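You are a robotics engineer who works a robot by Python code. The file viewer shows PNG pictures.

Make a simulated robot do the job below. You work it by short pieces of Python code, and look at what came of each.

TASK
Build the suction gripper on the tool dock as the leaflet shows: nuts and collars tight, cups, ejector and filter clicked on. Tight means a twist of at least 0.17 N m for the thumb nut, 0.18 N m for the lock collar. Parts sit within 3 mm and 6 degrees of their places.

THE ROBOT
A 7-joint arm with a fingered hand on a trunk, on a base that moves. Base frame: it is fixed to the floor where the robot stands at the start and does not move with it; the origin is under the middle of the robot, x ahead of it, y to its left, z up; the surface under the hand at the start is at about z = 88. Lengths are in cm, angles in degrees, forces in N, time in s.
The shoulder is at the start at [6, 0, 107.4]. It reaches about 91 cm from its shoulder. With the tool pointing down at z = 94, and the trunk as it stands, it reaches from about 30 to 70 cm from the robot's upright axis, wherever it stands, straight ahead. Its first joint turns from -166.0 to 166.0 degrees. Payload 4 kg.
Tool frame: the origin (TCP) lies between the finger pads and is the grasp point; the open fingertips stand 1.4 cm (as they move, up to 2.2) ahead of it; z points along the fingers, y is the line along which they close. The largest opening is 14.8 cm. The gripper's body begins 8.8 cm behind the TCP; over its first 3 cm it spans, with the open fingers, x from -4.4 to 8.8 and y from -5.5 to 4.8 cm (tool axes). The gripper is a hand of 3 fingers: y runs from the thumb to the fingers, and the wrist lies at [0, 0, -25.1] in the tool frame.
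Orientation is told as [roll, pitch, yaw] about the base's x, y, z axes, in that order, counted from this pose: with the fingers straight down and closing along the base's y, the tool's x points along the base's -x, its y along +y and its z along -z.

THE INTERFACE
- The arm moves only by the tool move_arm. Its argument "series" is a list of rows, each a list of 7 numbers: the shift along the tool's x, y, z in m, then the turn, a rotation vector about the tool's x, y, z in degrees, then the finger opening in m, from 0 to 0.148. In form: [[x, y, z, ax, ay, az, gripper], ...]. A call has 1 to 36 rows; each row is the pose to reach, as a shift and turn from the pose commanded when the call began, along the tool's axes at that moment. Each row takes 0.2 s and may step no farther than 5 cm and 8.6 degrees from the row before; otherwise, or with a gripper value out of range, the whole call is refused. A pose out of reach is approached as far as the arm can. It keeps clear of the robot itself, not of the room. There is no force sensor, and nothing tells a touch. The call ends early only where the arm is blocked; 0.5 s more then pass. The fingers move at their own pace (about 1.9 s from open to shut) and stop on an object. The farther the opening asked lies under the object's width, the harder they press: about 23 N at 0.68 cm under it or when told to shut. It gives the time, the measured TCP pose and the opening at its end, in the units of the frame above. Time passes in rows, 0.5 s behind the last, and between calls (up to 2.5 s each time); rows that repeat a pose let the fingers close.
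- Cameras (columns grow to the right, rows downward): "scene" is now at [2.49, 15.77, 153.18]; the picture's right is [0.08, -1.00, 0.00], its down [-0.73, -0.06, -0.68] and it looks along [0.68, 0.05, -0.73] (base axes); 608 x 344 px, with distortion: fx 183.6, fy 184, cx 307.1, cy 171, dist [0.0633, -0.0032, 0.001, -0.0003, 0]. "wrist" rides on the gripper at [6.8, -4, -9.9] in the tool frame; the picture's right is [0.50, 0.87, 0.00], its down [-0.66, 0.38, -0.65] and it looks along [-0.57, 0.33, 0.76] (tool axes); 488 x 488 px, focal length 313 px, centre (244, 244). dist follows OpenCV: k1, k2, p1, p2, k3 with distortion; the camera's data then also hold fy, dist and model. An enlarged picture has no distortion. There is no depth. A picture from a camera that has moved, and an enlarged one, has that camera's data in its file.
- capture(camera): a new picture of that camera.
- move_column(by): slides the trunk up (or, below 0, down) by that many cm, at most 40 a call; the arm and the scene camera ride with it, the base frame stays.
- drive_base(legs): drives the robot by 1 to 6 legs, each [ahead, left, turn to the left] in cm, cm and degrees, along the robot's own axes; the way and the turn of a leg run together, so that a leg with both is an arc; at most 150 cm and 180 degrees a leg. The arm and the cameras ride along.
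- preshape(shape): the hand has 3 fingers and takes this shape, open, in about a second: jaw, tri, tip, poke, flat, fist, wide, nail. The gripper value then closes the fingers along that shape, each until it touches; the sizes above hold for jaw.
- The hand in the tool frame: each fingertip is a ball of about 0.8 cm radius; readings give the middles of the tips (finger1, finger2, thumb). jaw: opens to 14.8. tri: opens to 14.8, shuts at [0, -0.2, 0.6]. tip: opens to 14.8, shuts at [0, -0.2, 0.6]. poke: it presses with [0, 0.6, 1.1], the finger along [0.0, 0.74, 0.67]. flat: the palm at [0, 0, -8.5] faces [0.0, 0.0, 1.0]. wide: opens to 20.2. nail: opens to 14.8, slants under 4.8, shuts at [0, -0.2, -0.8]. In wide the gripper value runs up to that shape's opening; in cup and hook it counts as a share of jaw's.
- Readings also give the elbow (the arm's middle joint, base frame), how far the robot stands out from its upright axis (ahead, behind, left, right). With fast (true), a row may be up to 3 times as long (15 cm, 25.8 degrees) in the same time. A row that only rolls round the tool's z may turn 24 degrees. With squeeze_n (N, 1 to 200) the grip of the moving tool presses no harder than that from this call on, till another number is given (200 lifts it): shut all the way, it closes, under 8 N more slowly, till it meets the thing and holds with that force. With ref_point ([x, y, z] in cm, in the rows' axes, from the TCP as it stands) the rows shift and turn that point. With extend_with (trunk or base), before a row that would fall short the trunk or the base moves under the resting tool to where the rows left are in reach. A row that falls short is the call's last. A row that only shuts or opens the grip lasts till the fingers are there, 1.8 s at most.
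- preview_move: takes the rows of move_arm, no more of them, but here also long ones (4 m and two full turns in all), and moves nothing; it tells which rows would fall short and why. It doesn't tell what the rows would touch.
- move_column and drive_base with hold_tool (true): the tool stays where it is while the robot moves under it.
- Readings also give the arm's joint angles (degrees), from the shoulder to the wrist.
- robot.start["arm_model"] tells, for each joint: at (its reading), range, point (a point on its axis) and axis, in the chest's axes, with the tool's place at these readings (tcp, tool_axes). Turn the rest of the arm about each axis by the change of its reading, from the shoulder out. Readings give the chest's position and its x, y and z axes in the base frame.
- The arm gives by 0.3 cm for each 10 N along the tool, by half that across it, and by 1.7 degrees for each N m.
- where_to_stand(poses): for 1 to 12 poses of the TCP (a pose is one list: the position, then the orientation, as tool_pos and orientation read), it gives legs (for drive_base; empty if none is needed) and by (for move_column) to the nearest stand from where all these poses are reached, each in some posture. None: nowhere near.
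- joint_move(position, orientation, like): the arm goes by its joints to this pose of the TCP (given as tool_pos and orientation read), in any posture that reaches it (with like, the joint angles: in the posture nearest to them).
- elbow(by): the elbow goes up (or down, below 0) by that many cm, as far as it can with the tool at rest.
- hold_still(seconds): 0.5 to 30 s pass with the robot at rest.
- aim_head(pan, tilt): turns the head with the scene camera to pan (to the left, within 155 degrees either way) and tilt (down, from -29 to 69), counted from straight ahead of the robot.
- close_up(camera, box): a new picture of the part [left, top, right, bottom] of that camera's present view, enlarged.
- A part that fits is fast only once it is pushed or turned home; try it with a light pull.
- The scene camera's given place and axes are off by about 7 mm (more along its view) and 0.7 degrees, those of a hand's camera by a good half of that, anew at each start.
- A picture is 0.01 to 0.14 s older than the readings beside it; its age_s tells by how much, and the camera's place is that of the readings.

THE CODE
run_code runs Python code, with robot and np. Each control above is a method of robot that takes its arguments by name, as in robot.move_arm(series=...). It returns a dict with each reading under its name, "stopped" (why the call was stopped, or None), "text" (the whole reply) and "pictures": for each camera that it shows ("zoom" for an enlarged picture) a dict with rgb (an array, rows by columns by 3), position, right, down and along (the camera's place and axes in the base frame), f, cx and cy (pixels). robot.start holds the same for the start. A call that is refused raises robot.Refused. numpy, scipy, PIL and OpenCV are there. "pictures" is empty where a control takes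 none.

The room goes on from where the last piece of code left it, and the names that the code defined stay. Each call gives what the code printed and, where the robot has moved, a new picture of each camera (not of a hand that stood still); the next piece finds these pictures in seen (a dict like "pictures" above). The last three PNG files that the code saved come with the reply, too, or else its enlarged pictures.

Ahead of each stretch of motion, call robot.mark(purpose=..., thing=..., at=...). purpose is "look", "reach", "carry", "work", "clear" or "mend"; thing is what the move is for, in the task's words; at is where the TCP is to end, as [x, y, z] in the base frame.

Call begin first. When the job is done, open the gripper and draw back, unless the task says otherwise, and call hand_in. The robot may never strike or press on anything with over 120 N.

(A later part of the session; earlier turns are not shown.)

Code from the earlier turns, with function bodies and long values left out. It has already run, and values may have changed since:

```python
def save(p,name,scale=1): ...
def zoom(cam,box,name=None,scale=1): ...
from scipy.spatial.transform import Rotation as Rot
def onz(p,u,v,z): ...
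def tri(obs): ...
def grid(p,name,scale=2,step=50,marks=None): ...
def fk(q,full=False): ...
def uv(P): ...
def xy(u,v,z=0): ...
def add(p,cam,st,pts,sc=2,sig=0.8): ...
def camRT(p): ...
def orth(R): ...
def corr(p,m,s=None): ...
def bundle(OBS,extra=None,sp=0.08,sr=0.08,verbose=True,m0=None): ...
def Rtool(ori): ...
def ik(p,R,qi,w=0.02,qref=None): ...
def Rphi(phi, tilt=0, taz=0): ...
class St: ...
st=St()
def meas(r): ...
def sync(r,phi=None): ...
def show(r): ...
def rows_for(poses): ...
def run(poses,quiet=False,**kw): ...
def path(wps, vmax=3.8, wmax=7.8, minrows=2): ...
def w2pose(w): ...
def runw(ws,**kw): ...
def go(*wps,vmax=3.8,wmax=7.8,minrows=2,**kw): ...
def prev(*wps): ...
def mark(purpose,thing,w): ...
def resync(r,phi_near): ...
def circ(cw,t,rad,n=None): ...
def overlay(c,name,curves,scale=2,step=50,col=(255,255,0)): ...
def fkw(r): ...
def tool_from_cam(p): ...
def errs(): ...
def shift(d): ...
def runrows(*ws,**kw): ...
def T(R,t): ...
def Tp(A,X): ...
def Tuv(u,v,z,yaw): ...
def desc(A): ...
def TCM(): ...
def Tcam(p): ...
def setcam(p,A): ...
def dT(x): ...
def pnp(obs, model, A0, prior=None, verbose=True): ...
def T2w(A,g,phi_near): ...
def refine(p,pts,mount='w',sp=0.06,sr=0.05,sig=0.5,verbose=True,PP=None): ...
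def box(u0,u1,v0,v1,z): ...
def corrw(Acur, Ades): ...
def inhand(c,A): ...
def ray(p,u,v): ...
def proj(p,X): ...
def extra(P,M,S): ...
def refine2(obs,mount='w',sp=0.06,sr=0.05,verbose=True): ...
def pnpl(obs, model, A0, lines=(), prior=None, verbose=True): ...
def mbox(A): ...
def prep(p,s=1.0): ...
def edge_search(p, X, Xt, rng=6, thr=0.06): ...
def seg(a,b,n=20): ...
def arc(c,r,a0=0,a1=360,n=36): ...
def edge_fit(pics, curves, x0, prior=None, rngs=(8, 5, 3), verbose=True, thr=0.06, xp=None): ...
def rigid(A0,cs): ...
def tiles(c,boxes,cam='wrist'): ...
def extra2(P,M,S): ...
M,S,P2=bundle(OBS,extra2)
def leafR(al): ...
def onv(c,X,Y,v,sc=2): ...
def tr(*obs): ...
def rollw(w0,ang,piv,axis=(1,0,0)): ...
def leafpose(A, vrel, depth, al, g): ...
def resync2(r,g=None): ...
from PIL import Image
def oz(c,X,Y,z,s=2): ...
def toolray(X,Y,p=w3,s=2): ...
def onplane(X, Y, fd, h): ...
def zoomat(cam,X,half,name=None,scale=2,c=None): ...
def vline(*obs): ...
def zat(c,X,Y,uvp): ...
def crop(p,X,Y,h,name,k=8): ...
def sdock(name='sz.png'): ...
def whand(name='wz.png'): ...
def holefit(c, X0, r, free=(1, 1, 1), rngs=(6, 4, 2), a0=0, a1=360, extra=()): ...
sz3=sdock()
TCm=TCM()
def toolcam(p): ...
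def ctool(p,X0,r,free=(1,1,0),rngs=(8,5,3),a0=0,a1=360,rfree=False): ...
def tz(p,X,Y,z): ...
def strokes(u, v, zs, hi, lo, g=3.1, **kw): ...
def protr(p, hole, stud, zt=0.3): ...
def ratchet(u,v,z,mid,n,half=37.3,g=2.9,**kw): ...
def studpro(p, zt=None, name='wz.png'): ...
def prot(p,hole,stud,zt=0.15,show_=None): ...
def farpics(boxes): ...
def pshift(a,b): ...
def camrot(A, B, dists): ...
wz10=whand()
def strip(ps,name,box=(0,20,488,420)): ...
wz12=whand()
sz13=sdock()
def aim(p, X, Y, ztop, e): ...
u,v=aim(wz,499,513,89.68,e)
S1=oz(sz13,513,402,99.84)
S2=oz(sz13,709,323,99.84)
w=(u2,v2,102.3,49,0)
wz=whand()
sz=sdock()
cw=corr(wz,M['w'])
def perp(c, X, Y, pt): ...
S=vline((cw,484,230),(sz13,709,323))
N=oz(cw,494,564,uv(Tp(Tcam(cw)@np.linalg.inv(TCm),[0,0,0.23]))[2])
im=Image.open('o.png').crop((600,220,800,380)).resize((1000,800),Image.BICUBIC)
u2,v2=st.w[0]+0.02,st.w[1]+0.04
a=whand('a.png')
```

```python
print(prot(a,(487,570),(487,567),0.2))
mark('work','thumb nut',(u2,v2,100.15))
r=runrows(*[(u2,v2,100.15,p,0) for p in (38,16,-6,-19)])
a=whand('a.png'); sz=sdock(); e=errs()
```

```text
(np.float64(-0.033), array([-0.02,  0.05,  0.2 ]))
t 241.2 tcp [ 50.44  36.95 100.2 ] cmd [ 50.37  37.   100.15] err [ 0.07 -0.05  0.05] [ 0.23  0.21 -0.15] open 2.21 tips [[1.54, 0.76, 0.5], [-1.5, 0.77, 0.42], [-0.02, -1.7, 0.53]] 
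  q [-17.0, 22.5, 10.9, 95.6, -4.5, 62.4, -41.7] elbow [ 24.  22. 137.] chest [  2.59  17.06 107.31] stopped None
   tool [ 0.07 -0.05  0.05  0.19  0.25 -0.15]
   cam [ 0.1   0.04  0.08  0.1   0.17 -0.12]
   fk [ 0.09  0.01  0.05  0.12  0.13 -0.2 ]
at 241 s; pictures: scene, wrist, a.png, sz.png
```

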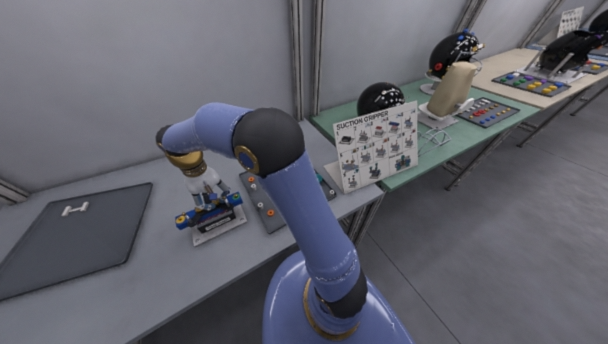

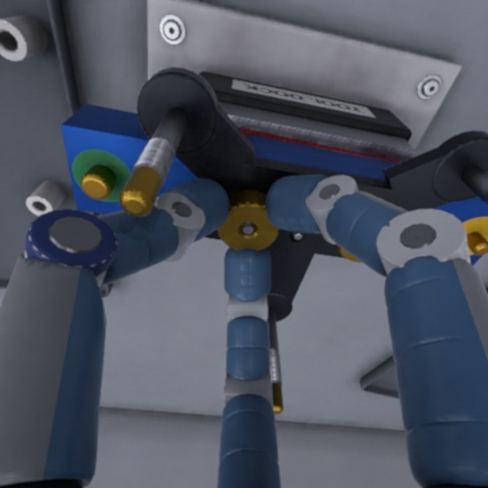

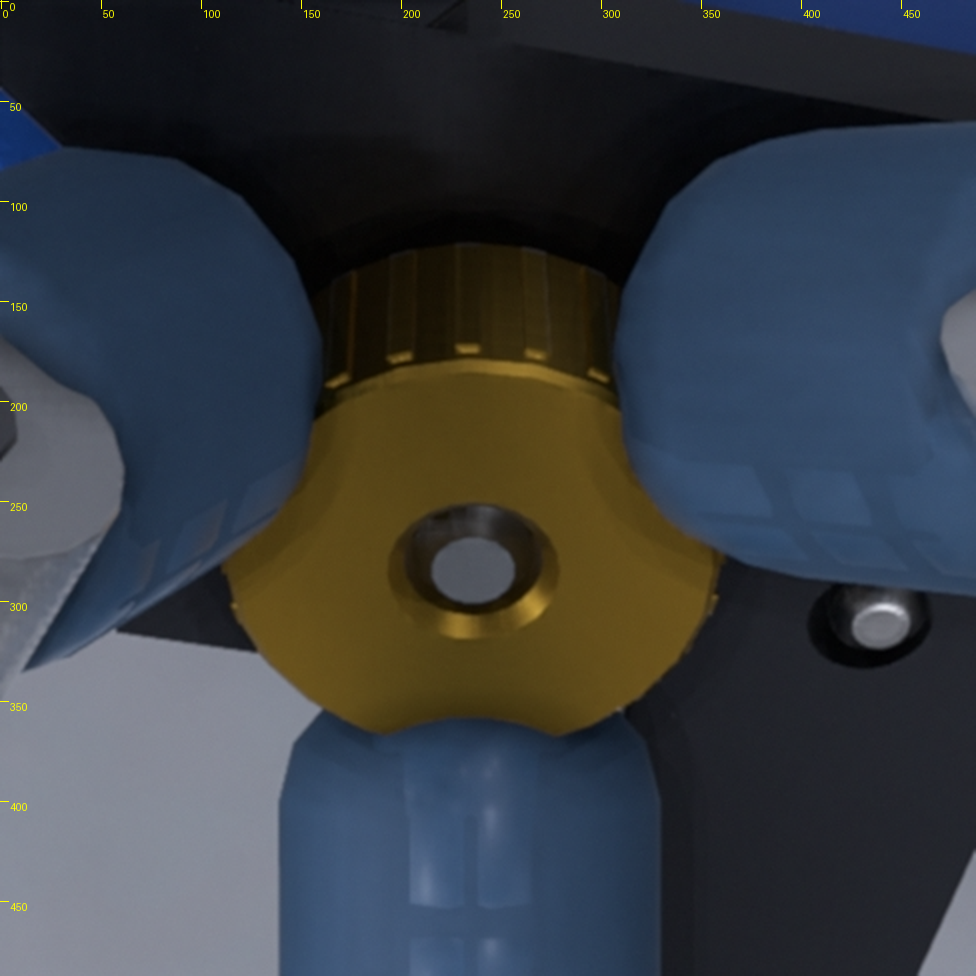

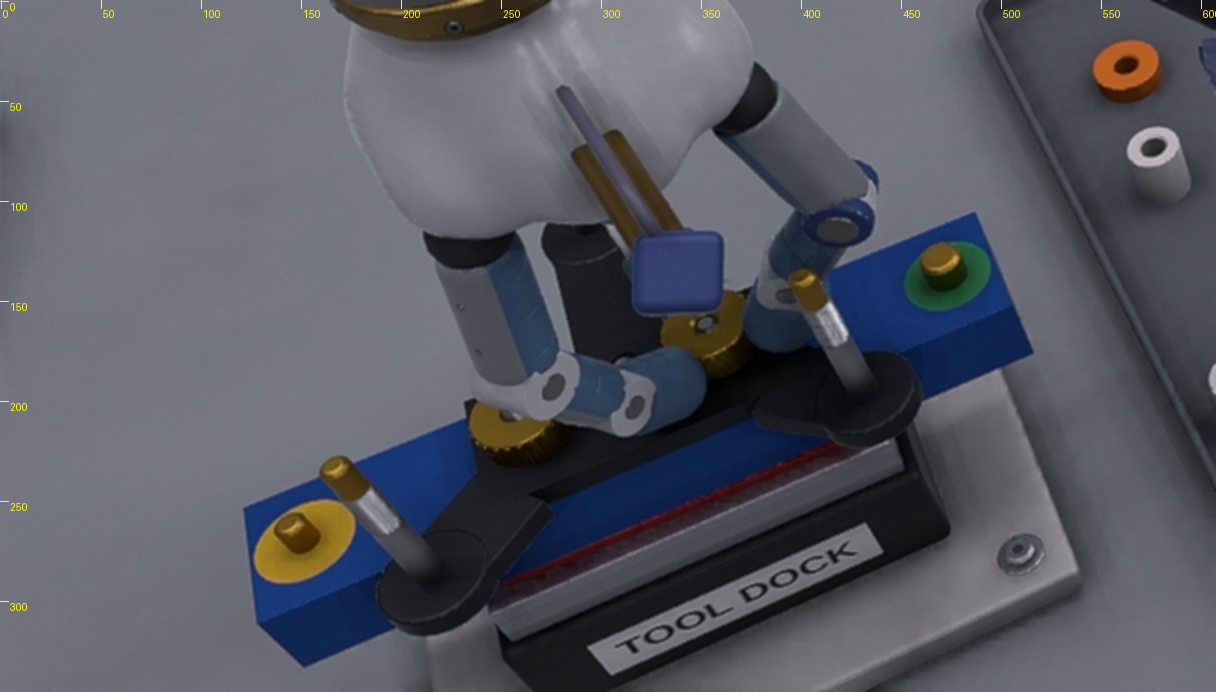

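```python
print(prot(a,(473,571),(473,570),0.2))
fw=robot.capture(camera='wrist')['pictures']['wrist']; X=onz(toolcam(fw),135,205,-3.75); print('stem C in tool',X.round(2))
v2=st.w[1]-0.04
r=ratchet(u2,v2,100.08,14.1,9)
r=ratchet(u2,v2,99.98,14.1,6)
r=ratchet(u2,v2,99.9,14.1,6)
a=whand('a.png'); sz=sdock(); e=errs()
```

```text
(np.float64(-0.014), array([-0.06,  0.  ,  0.2 ]))
stem C in tool [ 1.98 -4.08 -3.75]
Traceback (most recent call last):
  File "code128", line 5, in <module>
    r=ratchet(u2,v2,100.08,14.1,9)
  File "code112", line 10, in ratchet
    r=runw(rows,quiet=n>0,**kw)
  File "code17", line 53, in runw
    r=run([w2pose(w) for w in ws],**kw); st.w=ws[-1].copy(); return r
  File "code17", line 31, in run
    r=robot.move_arm(series=[[float(x) for x in w] for w in rows_for(ch)],**kw)
Refused: row 5 steps farther than a row can; nothing moved
at 241 s; pictures: scene, wrist
```

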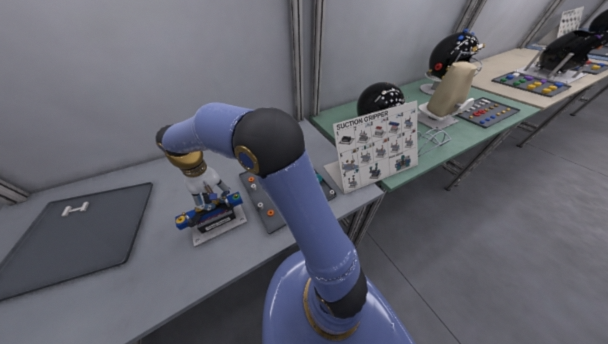

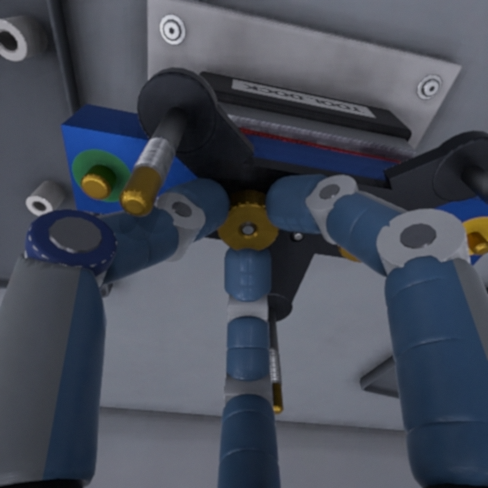

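```python
def ratchet(u,v,z,mid,n,half=37.3,g=2.9,**kw):
    lo,hi=mid-half,mid+half; a=(2*half-71.4)/2
    cyc=[(lo,g),(hi-.5-71.4,g),(hi-.5-47.6,g),(hi-.5-23.8,g),(hi-.5,g),(hi,0),(hi-a,0),(hi-a-23.8,0),(hi-a-47.6,0),(hi-a-71.4,0)]
    r=None
    while n>0:
        k=min(n,3); n-=k; rows=[]
        for i in range(k):
            rows+=[(u,v,z if (i or j) else st.w[2],p,gg) for j,(p,gg) in enumerate(cyc)]
        r=runw(rows,quiet=n>0,**kw)
        if r['stopped']: break
    return r
r=ratchet(u2,v2,100.08,14.1,9)
r=ratchet(u2,v2,99.98,14.1,6)
r=ratchet(u2,v2,99.9,14.1,6)
a=whand('a.png'); sz=sdock(); e=errs()
```

```text
t 260.6 tcp [50.51 37.08 99.93] cmd [ 50.37  36.96 100.08] err [ 0.14  0.12 -0.15] [-0.03  0.14  0.05] open 1.95 tips [[1.5, 0.76, 0.57], [-1.48, 0.78, 0.7], [-0.01, -1.63, 0.47]] 
  q [-17.5, 22.5, 10.3, 95.9, -4.4, 62.1, -39.4] elbow [ 24.  22. 137.] chest [  2.79  17.07 107.28] stopped None
t 273.7 tcp [50.45 37.1  99.88] cmd [50.37 36.96 99.98] err [ 0.08  0.14 -0.1 ] [-0.02 -0.22 -0.15] open 1.91 tips [[1.22, 0.48, 0.58], [-1.22, 0.78, 0.57], [-0.02, -1.58, 0.39]] 
  q [-18.5, 22.3, 9.1, 96.2, -3.9, 61.7, -39.7] elbow [ 24.  23. 137.] chest [  2.77  17.21 107.21] stopped None
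t 286.9 tcp [50.74 36.98 99.95] cmd [50.37 36.96 99.9 ] err [0.37 0.02 0.05] [ 0.22 -0.02 -0.45] open 2.21 tips [[1.8, 1.01, 0.58], [-1.22, 0.67, 0.76], [-0.06, -2.19, 0.61]] 
  q [-18.0, 22.6, 9.5, 95.6, -3.9, 62.1, -39.6] elbow [ 24.  23. 137.] chest [  2.77  17.18 107.24] stopped None
   tool [ 0.37  0.02  0.05  0.22  0.02 -0.45]
   cam [ 0.27 -0.01  0.08  0.23 -0.05 -0.21]
   fk [ 0.38  0.15  0.07  0.18  0.07 -0.27]
at 287 s; pictures: scene, wrist, a.png, sz.png
```

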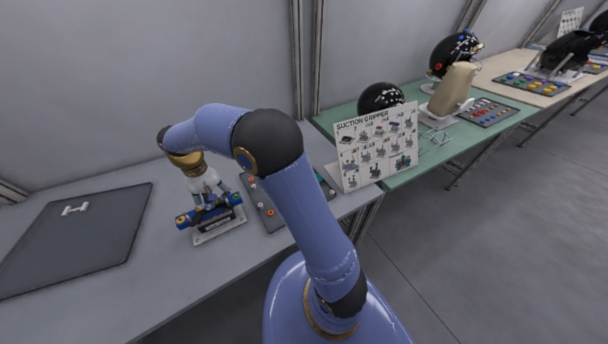

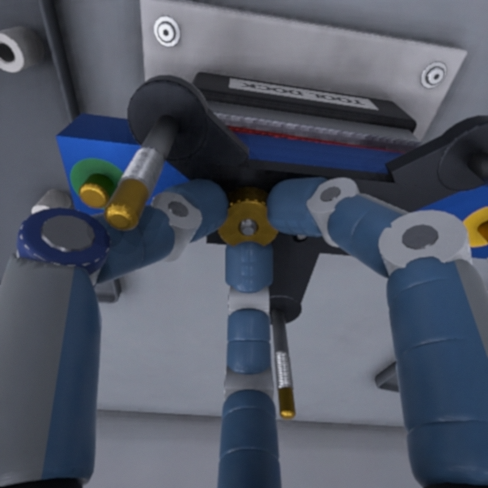

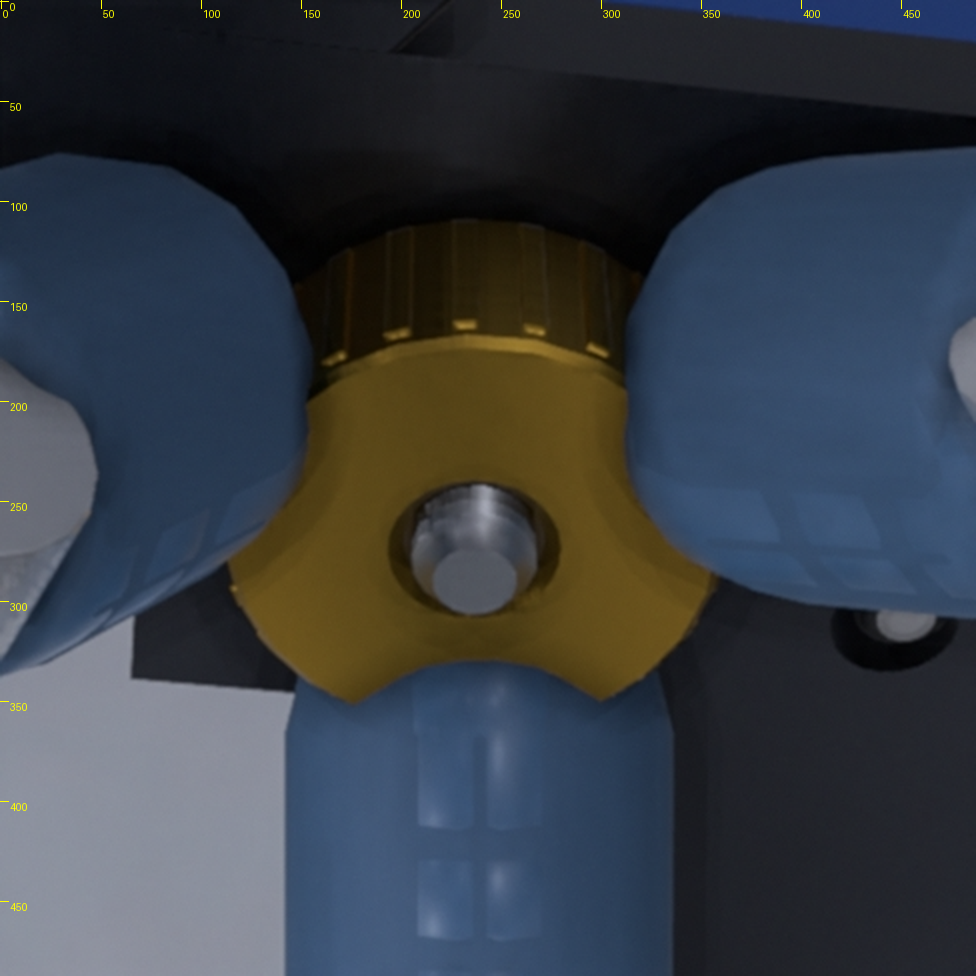

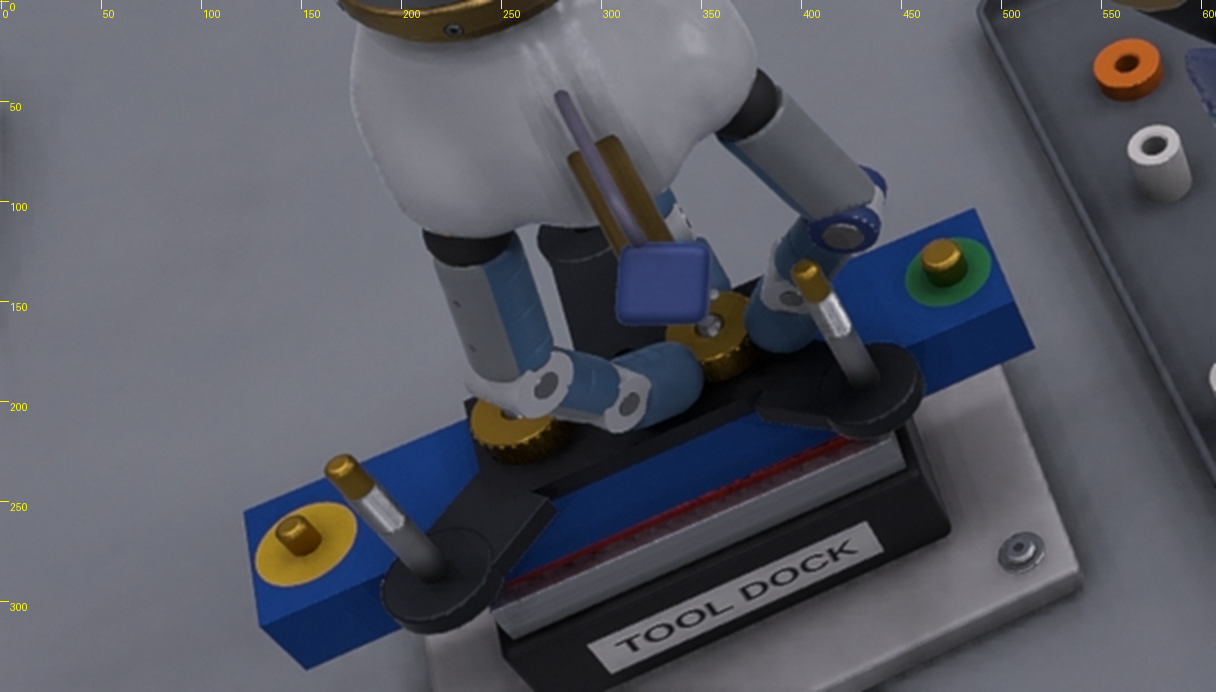

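```python
print(prot(a,(474,550),(474,582),0.35))
r=ratchet(u2+0.02,v2-0.03,100.03,13,3,half=36)
a=whand('a.png'); sz=sdock(); e=errs()
```

```text
(np.float64(0.248), array([-0.04, -0.  ,  0.35]))
t 293.6 tcp [50.59 37.01 99.98] cmd [ 50.39  36.93 100.03] err [ 0.2   0.08 -0.05] [ 0.14  0.03 -0.15] open 1.62 tips [[1.21, 0.56, 0.46], [-1.24, 0.95, 0.51], [-0.03, -1.61, 0.62]] 
  q [-18.0, 22.4, 9.5, 95.9, -3.8, 62.1, -38.6] elbow [ 24.  22. 137.] chest [  2.75  17.19 107.22] stopped None
   tool [ 0.2   0.08 -0.05  0.13  0.05 -0.15]
   cam [ 0.04  0.09 -0.09  0.15  0.11 -0.05]
   fk [ 0.17  0.17 -0.07  0.17  0.18 -0.18]
at 294 s; pictures: scene, wrist, a.png, sz.png
```

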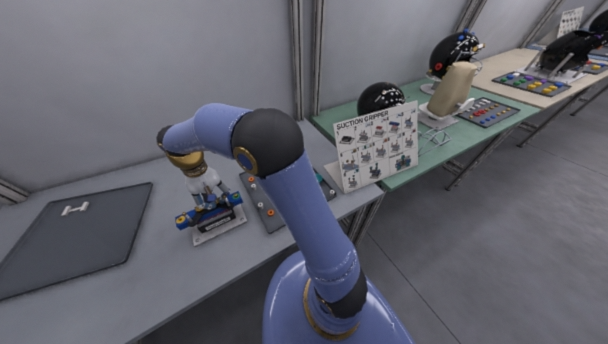

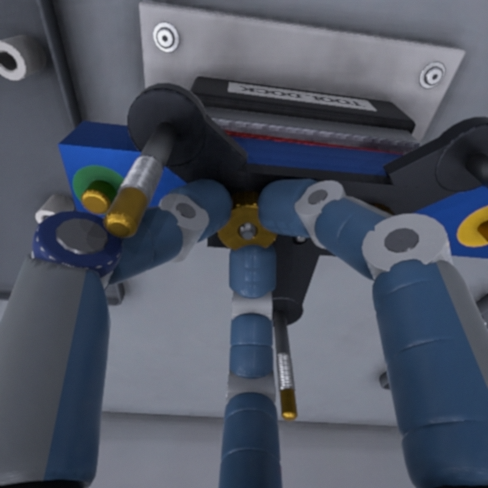

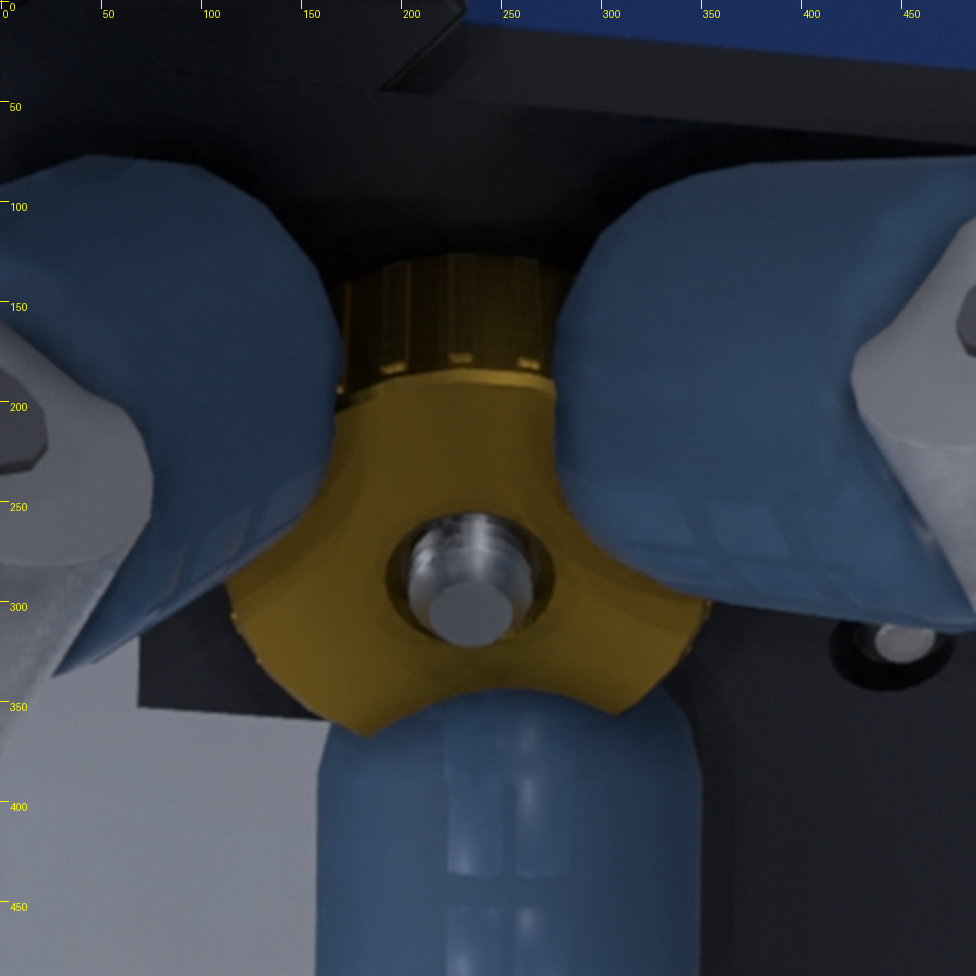

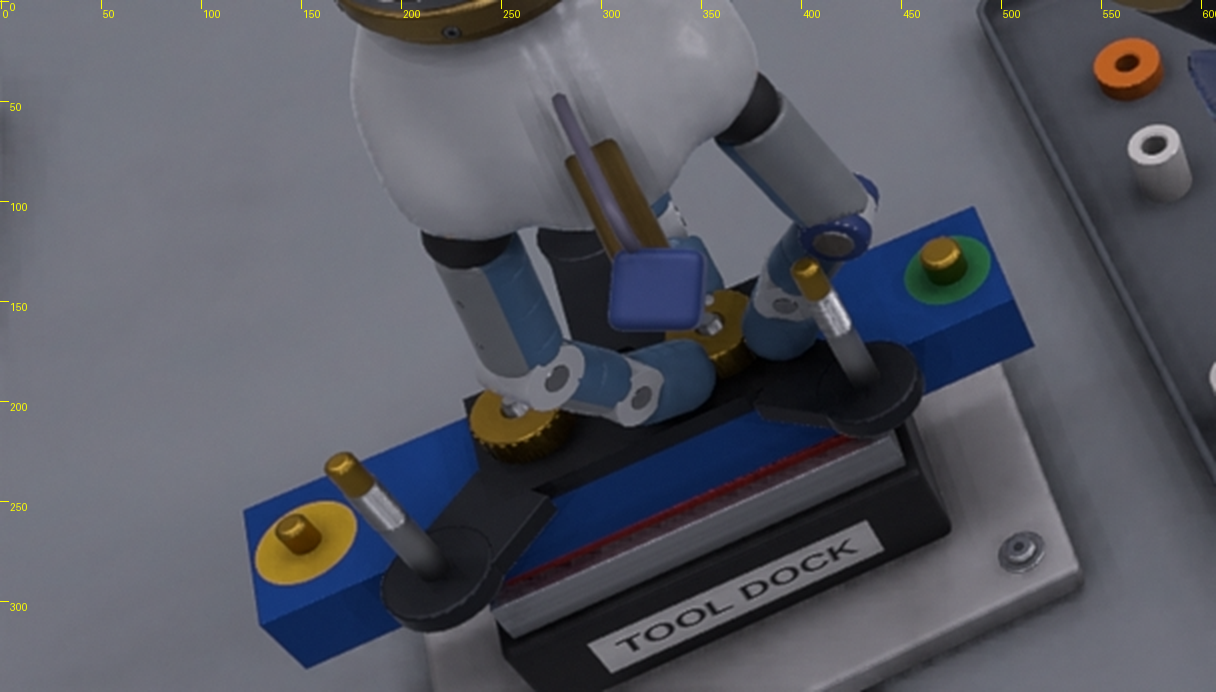

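```python
print(prot(a,(470,580),(471,614),0.3))
def cropz(p,X,Y,h,k=8):
    return Image.fromarray(p['rgb']).crop((int(X/2-h),int(Y/2-h),int(X/2+h),int(Y/2+h))).resize((2*h*k,2*h*k),Image.BICUBIC)
def gam(im,g=0.5): return Image.fromarray((255*(np.asarray(im)/255.)**g).astype(np.uint8))
crop(sz13,520,420,40,'c1.png',12); gam(Image.open('c1.png')).save('c1.png')
crop(sz13,715,335,40,'c2.png',12); gam(Image.open('c2.png')).save('c2.png')
crop(sz,715,335,40,'c3.png',12); gam(Image.open('c3.png')).save('c3.png')
```

```text
(np.float64(0.273), array([-0.18,  0.05,  0.3 ]))
at 294 s; pictures: c1.png, c2.png, c3.png
```

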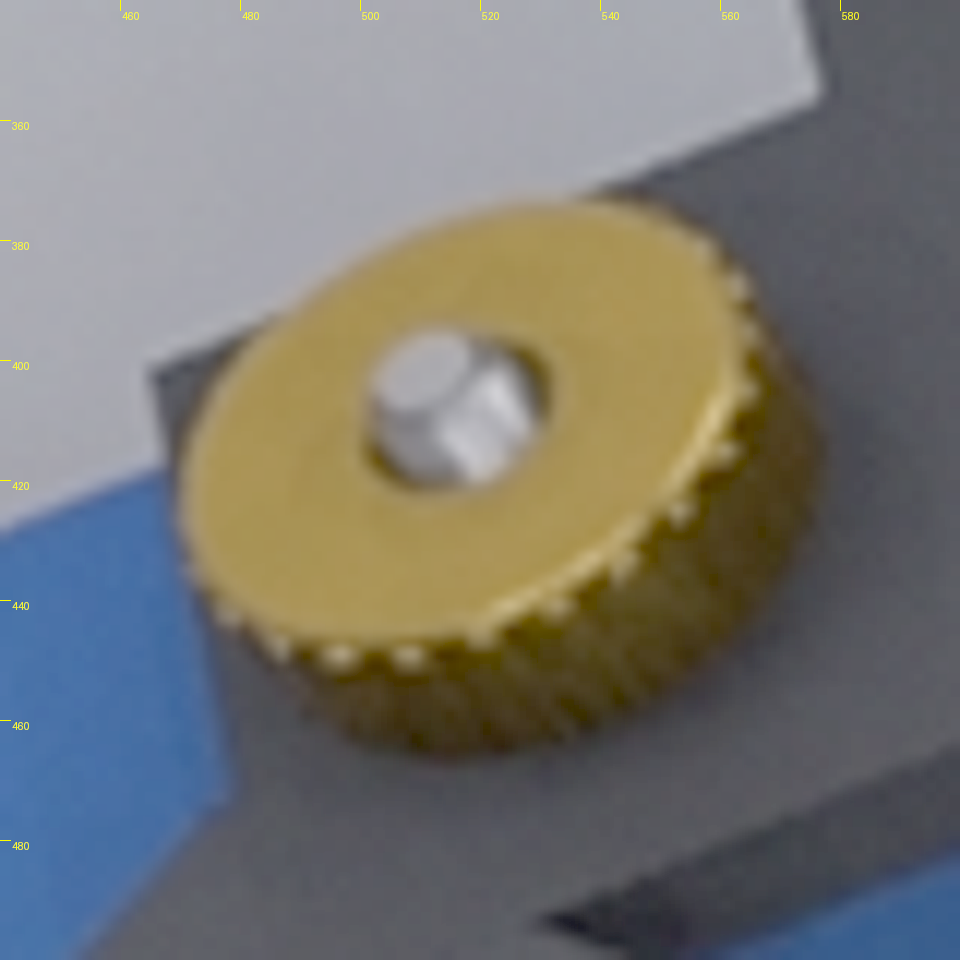

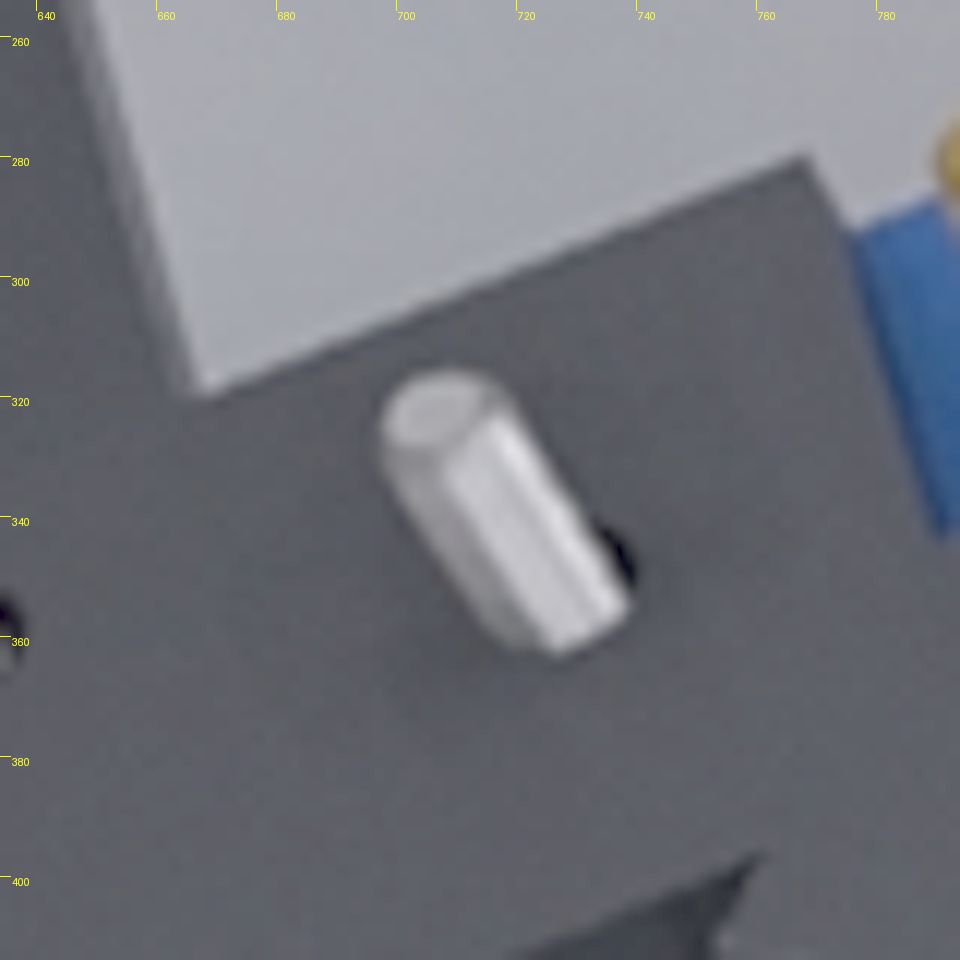

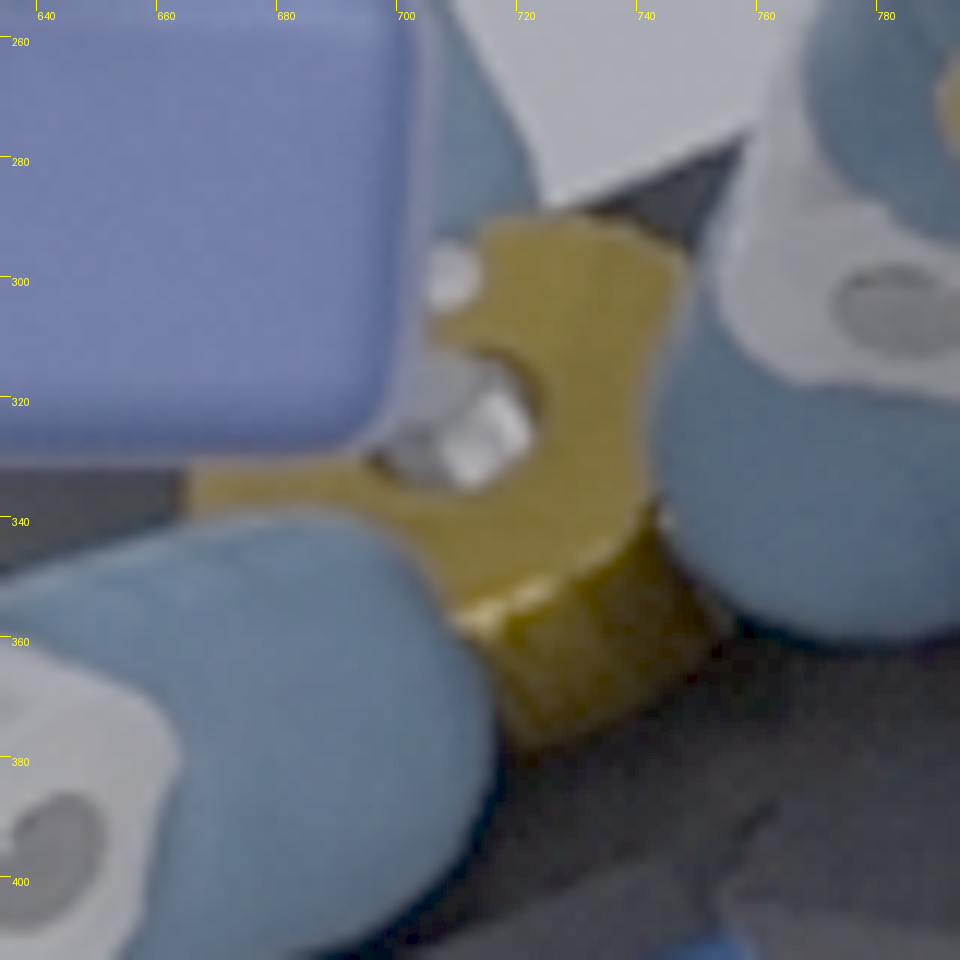

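```python
c=sz13
S2=oz(c,706.5,322.5,99.84); S1=oz(c,510.3,401.5,99.84); print(S1,S2)
o=uv(c['position'])
for S,(X,Y) in ((S2,(732,359.5)),):
    e_=(o[:2]-S[:2])/np.linalg.norm(o[:2]-S[:2]); print('foot z',zat(c,X,Y,S[:2]+0.3*e_))
print('nut1 top',zat(c,516.5,408.5,S1[:2]))
e_=(o[:2]-S1[:2])/np.linalg.norm(o[:2]-S1[:2]); print('nut1 bottom',zat(c,546,459,S1[:2]+1.21*e_))
for z in (98.2,98.3,98.4,98.5):
    print(z,'back',oz(c,667,320,z)[:2],oz(c,768,280,z)[:2],oz(c,464.5,402,z)[:2],oz(c,577,356,z)[:2],'front',oz(c,761,396,z)[:2],oz(c,529,492.5,z)[:2])
```

```text
[50.52 42.23 99.84] [50.51 37.01 99.84]
foot z 98.24869280819122
nut1 top 99.46363413769112
nut1 bottom 98.41599768467071
98.2 back [52.61 38.26] [52.59 35.39] [52.58 43.78] [52.61 40.75] front [48.6  36.47] [48.62 42.68]
98.3 back [52.52 38.24] [52.5  35.37] [52.5  43.75] [52.52 40.73] front [48.52 36.45] [48.54 42.65]
98.4 back [52.43 38.22] [52.41 35.36] [52.41 43.72] [52.44 40.7 ] front [48.44 36.44] [48.46 42.62]
98.5 back [52.34 38.2 ] [52.32 35.35] [52.32 43.7 ] [52.35 40.68] front [48.35 36.42] [48.38 42.6 ]
at 294 s; pictures: none, as the robot has not moved
```

```python
u2,v2,z2_=st.w[:3]; seq=[]
def stage(*rows,**kw):
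    r=runrows(*rows,quiet=True,**kw); p=whand(None); seq.append((p,r,st.w.copy()))
    pp,R=meas(r); e=Rot.from_matrix(R@st.R.T).as_rotvec(degrees=True)
    print('phi %.1f'%st.w[3],'err',uv(pp-st.p).round(2),'yaw',e[2].round(2),'open',r['opening'],'tips',r['fingertips'],'q',r['joint angles'])
seq.append((a,st.r,st.w.copy())); print(st.r['joint angles'])
mark('work','thumb nut',(u2,v2,z2_))
stage((u2,v2,z2_,st.w[3],3.2))
stage((u2,v2,z2_,0,3.2),(u2,v2,z2_,22,3.2),(u2,v2,z2_,37.3,3.2))
stage((u2,v2,z2_,37.3,0))
stage((u2,v2,z2_,32.3,0))
stage((u2,v2,z2_,27.3,0))
strip([s[0] for s in seq],'seq.png')
```

```text
[-18.0, 22.4, 9.5, 95.9, -3.8, 62.1, -38.6]
phi -22.7 err [0.15 0.17 0.07] yaw 0.25 open 3.16 tips [[2.08, 1.17, 0.59], [-1.98, 1.21, 0.56], [0.04, -2.41, 0.57]] q [-17.9, 22.4, 9.6, 95.8, -3.8, 62.1, -38.9]
phi 37.3 err [ 0.12  0.02 -0.19] yaw 0.25 open 3.26 tips [[2.13, 1.22, 0.58], [-2.15, 1.21, 0.58], [0.04, -2.41, 0.57]] q [-9.1, 23.5, 21.1, 95.7, -9.2, 62.7, -94.8]
phi 37.3 err [ 0.13  0.   -0.18] yaw 0.05 open 1.54 tips [[1.27, 0.78, 0.58], [-1.32, 0.78, 0.44], [0.0, -1.41, 0.61]] q [-9.1, 23.5, 21.1, 95.7, -9.2, 62.7, -94.6]
phi 32.3 err [ 0.14  0.02 -0.2 ] yaw 0.15 open 1.53 tips [[1.38, 0.62, 0.58], [-1.26, 0.8, 0.48], [-0.01, -1.3, 0.47]] q [-9.8, 23.4, 20.2, 95.7, -8.8, 62.7, -89.9]
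phi 27.3 err [ 0.14  0.02 -0.18] yaw -0.25 open 1.53 tips [[1.38, 0.62, 0.58], [-1.26, 0.8, 0.48], [-0.01, -1.3, 0.47]] q [-10.3, 23.1, 19.3, 96.0, -8.0, 62.2, -85.4]
at 298 s; pictures: scene, wrist, seq.png
```

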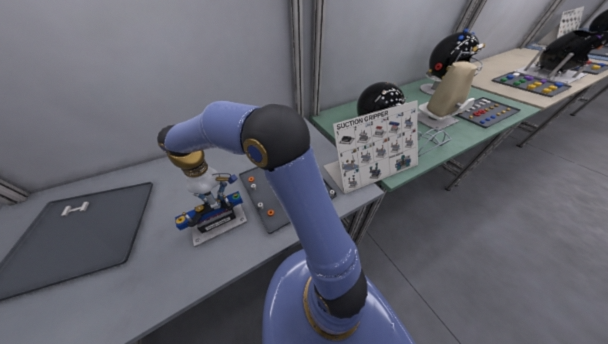

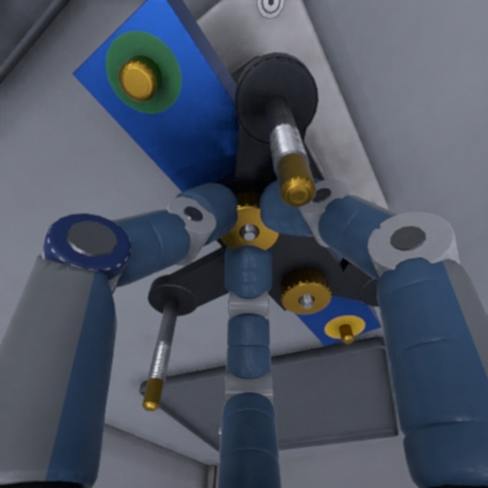

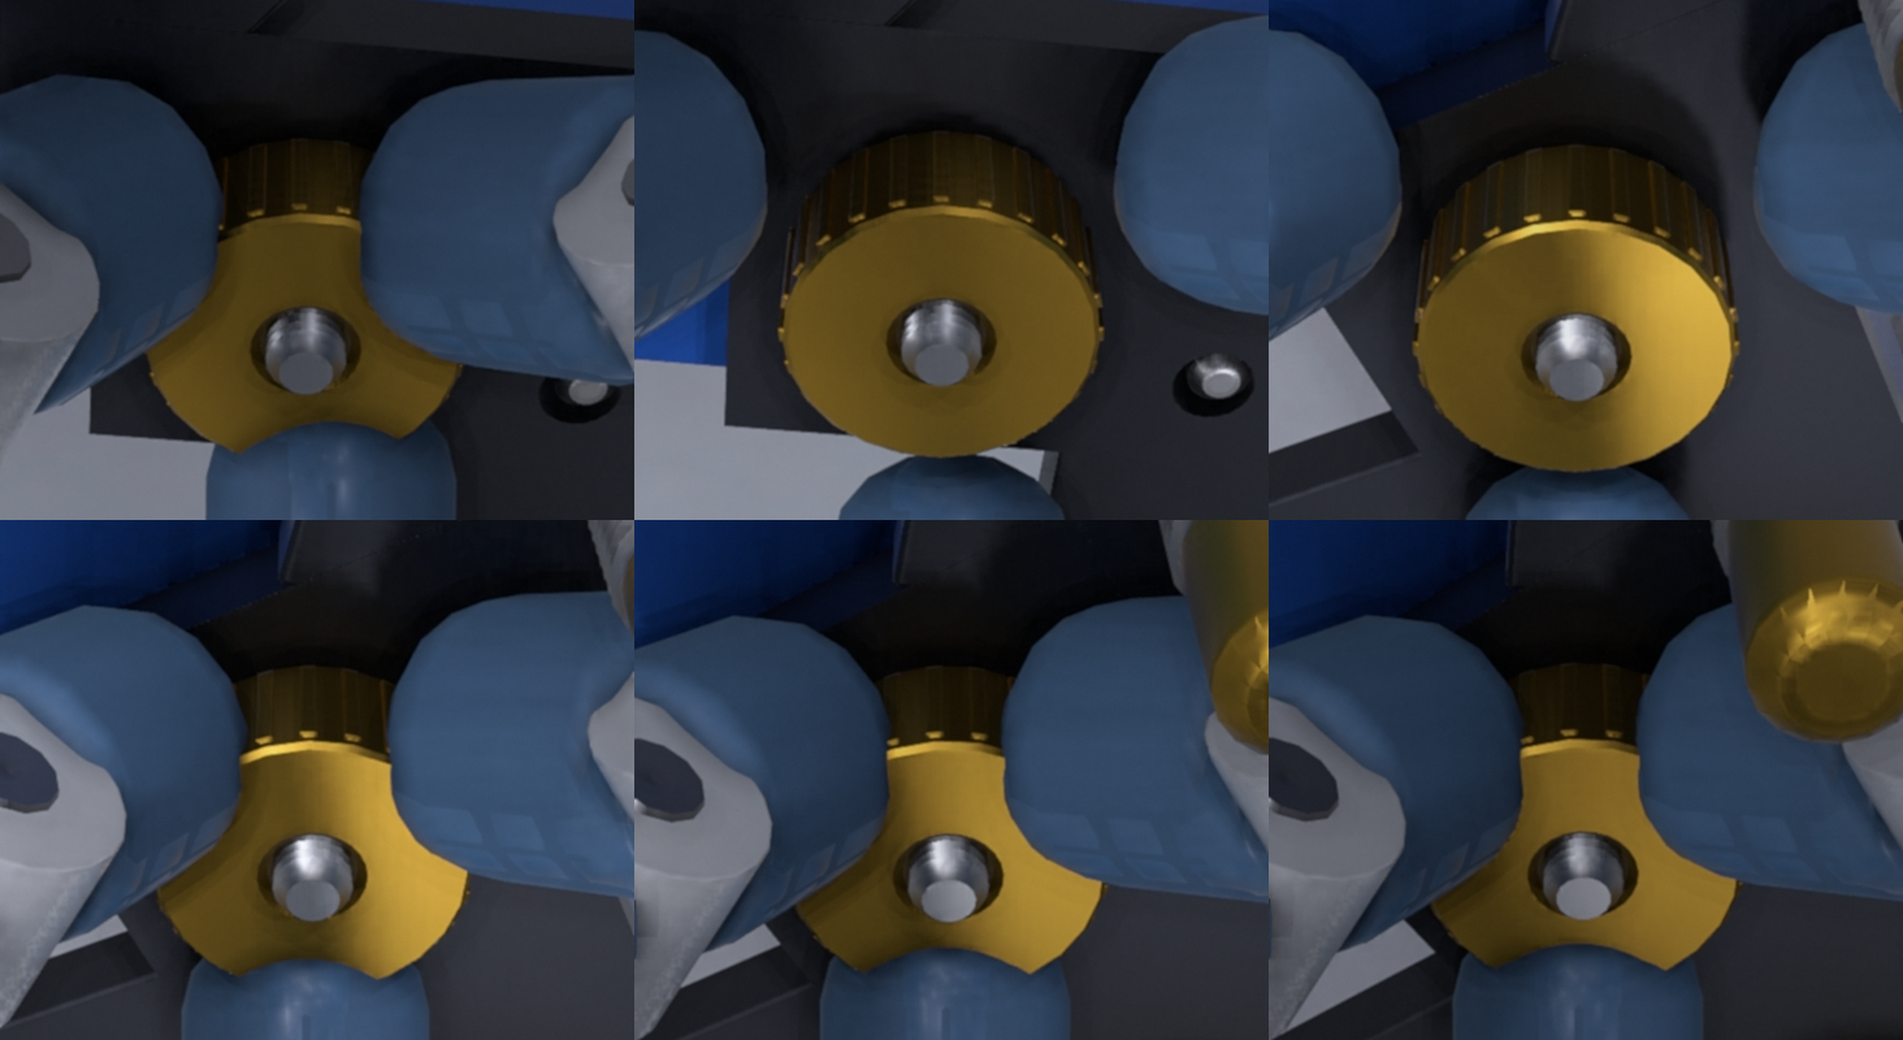

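```python
mark('work','thumb nut',(u2,v2,z2_))
def slow(u,v,z,lo,hi,n,g=3.2,**kw):
    k=int(np.ceil((hi-lo)/23.8)); ph=np.linspace(lo,hi,k+1); rows=[]
    cyc=[(u,v,z,lo,g)]+[(u,v,z,p,g) for p in ph[1:]]+[(u,v,z,hi,0)]+[(u,v,z,p,0) for p in ph[::-1][1:]]
    m=36//len(cyc); r=None
    while n>0:
        j=min(n,m); n-=j; r=runw(cyc*j,quiet=n>0,**kw)
        if r['stopped']: break
    return r
r=runrows((u2,v2,z2_,12,0),(u2,v2,z2_,-8,0),(u2,v2,z2_,-22.7,0),quiet=True)
a1=whand(None)
r=slow(u2,v2,z2_,-22.7,39.3,3)
a2=whand('a.png'); sz=sdock(); strip([a1,a2],'seq.png')
```

```text
t 308.8 tcp [50.54 37.03 99.9 ] cmd [ 50.39  36.93 100.03] err [ 0.15  0.1  -0.13] [ 0.22 -0.02  0.05] open 1.44 tips [[1.22, 0.68, 0.51], [-1.28, 0.78, 0.49], [-0.1, -1.25, 0.56]] 
  q [-17.6, 22.3, 9.9, 96.2, -4.0, 61.8, -38.6] elbow [ 24.  23. 137.] chest [  2.74  17.18 107.22] stopped None
at 309 s; pictures: scene, wrist, a.png, sz.png, seq.png
```

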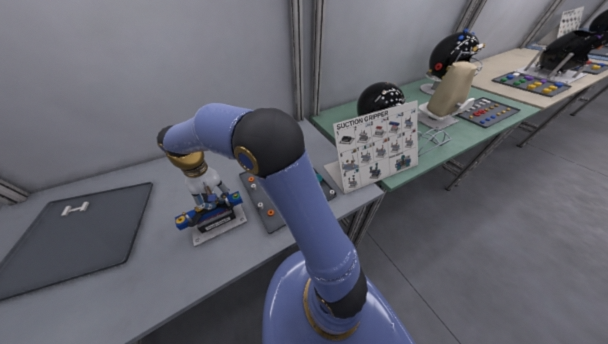

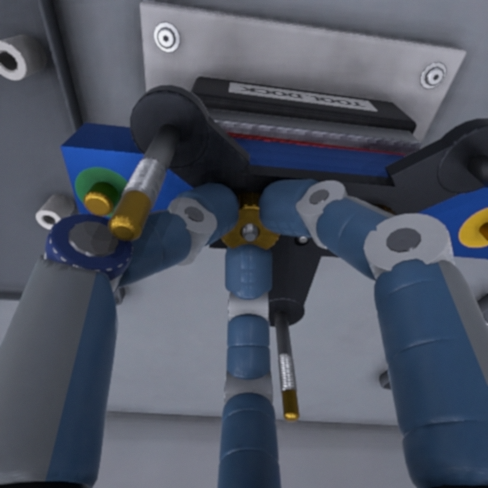

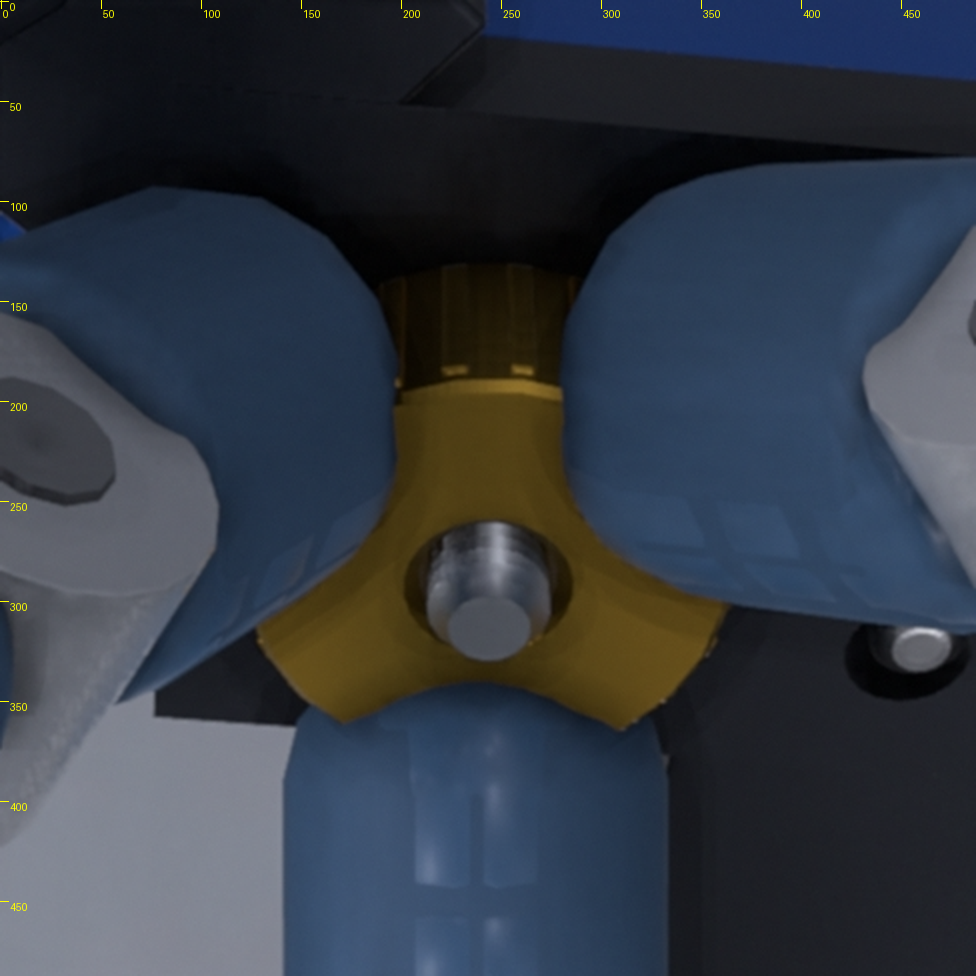

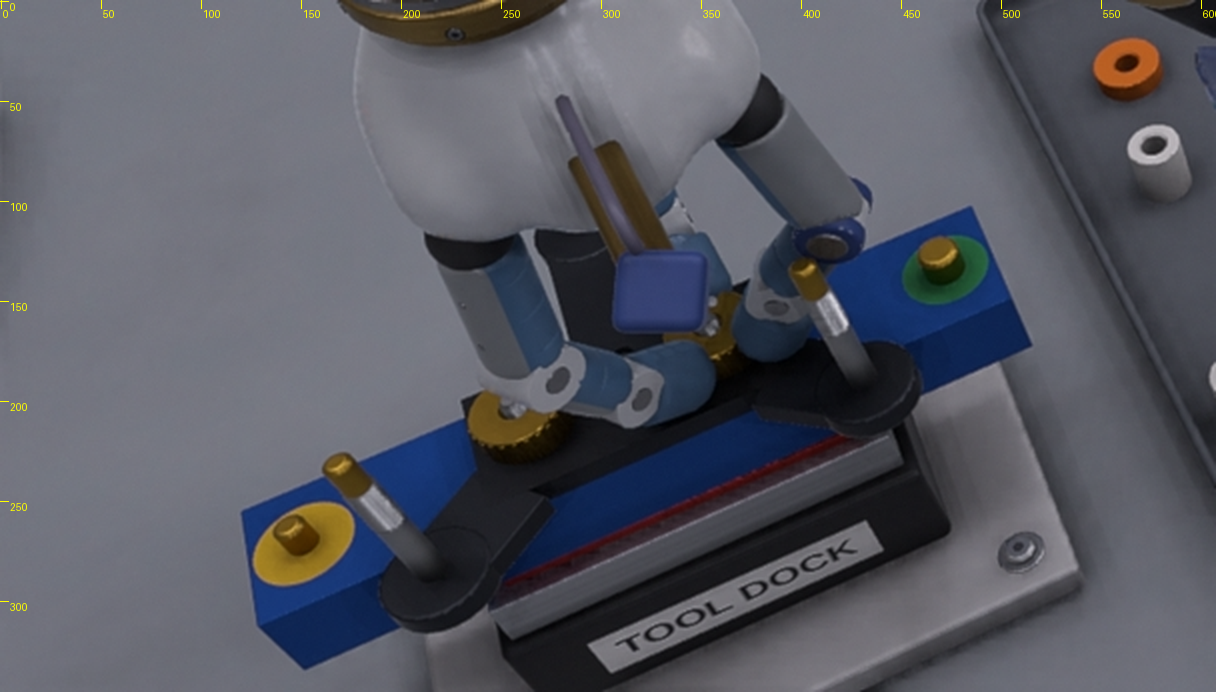

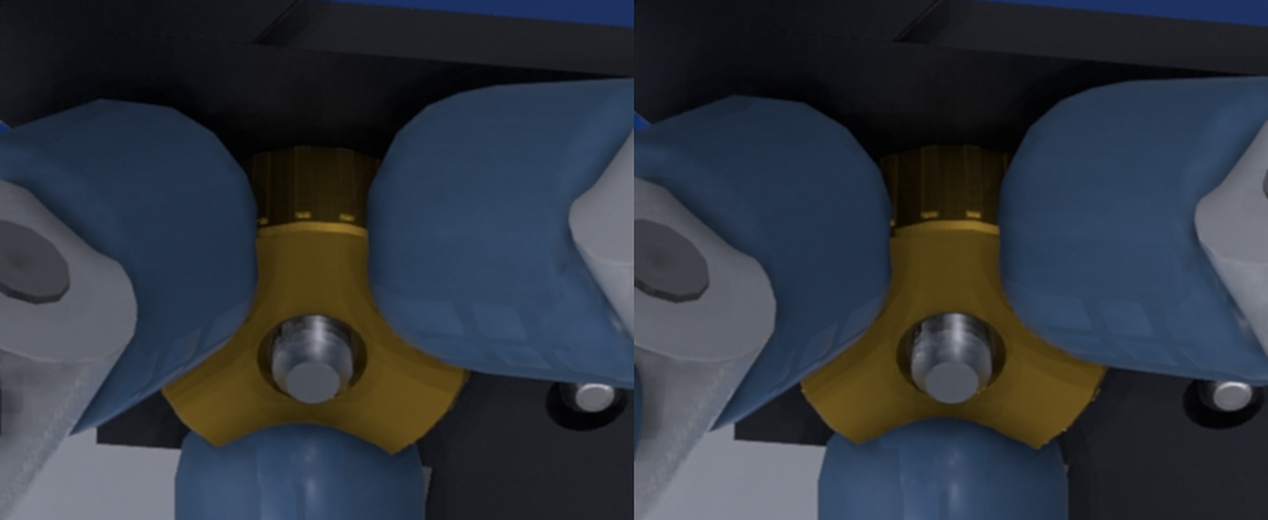

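```python
def prot(p,hole,stud,zt=0.3,show_=None):
    # hole: fitted on its near half and sides only, as the stud hides the far edge
    c=toolcam(p)
    a=ctool(p,tz(p,*hole,zt),0.415,rngs=(3,2),a0=-140,a1=80)
    oo,d=ray(c,stud[0]/2-.5,stud[1]/2-.5); t=(a[:2]-oo[:2])@d[:2]/(d[:2]@d[:2]); X0=oo+t*d
    b=ctool(p,X0,0.203,rngs=(3,2)); d=b[:3]-oo; t=(a[:2]-oo[:2])@d[:2]/(d[:2]@d[:2])
    if show_: overlay(c,show_,[arc(a[:3],a[3])[0],arc(b[:3],b[3])[0]])
    return round(float(zt-(oo+t*d)[2]),3),a[:3].round(2)
print(prot(a,(470,580),(471,614)),prot(a1,(481,589),(482,627)),prot(a2,(489,587),(489,628),show_='o.png'))
print([prot(seq[1][0],(474,567),(474,602)),prot(seq[2][0],(474,588),(474,623))])
print('nut 1',prot(wz10,(474,507),(475,557),0.55),prot(wz12,(503,551),(504,604),0.35))
```

```text
(0.276, array([-0.17,  0.05,  0.3 ])) (0.294, array([-0.21,  0.13,  0.3 ])) (0.316, array([-0.18,  0.16,  0.3 ]))
[(0.267, array([-0.11,  0.02,  0.3 ])), (0.275, array([-0.22,  0.1 ,  0.3 ]))]
nut 1 (0.395, array([ 0.05, -0.06,  0.55])) (0.398, array([0.01, 0.13, 0.35]))
at 309 s; pictures: o.png
```

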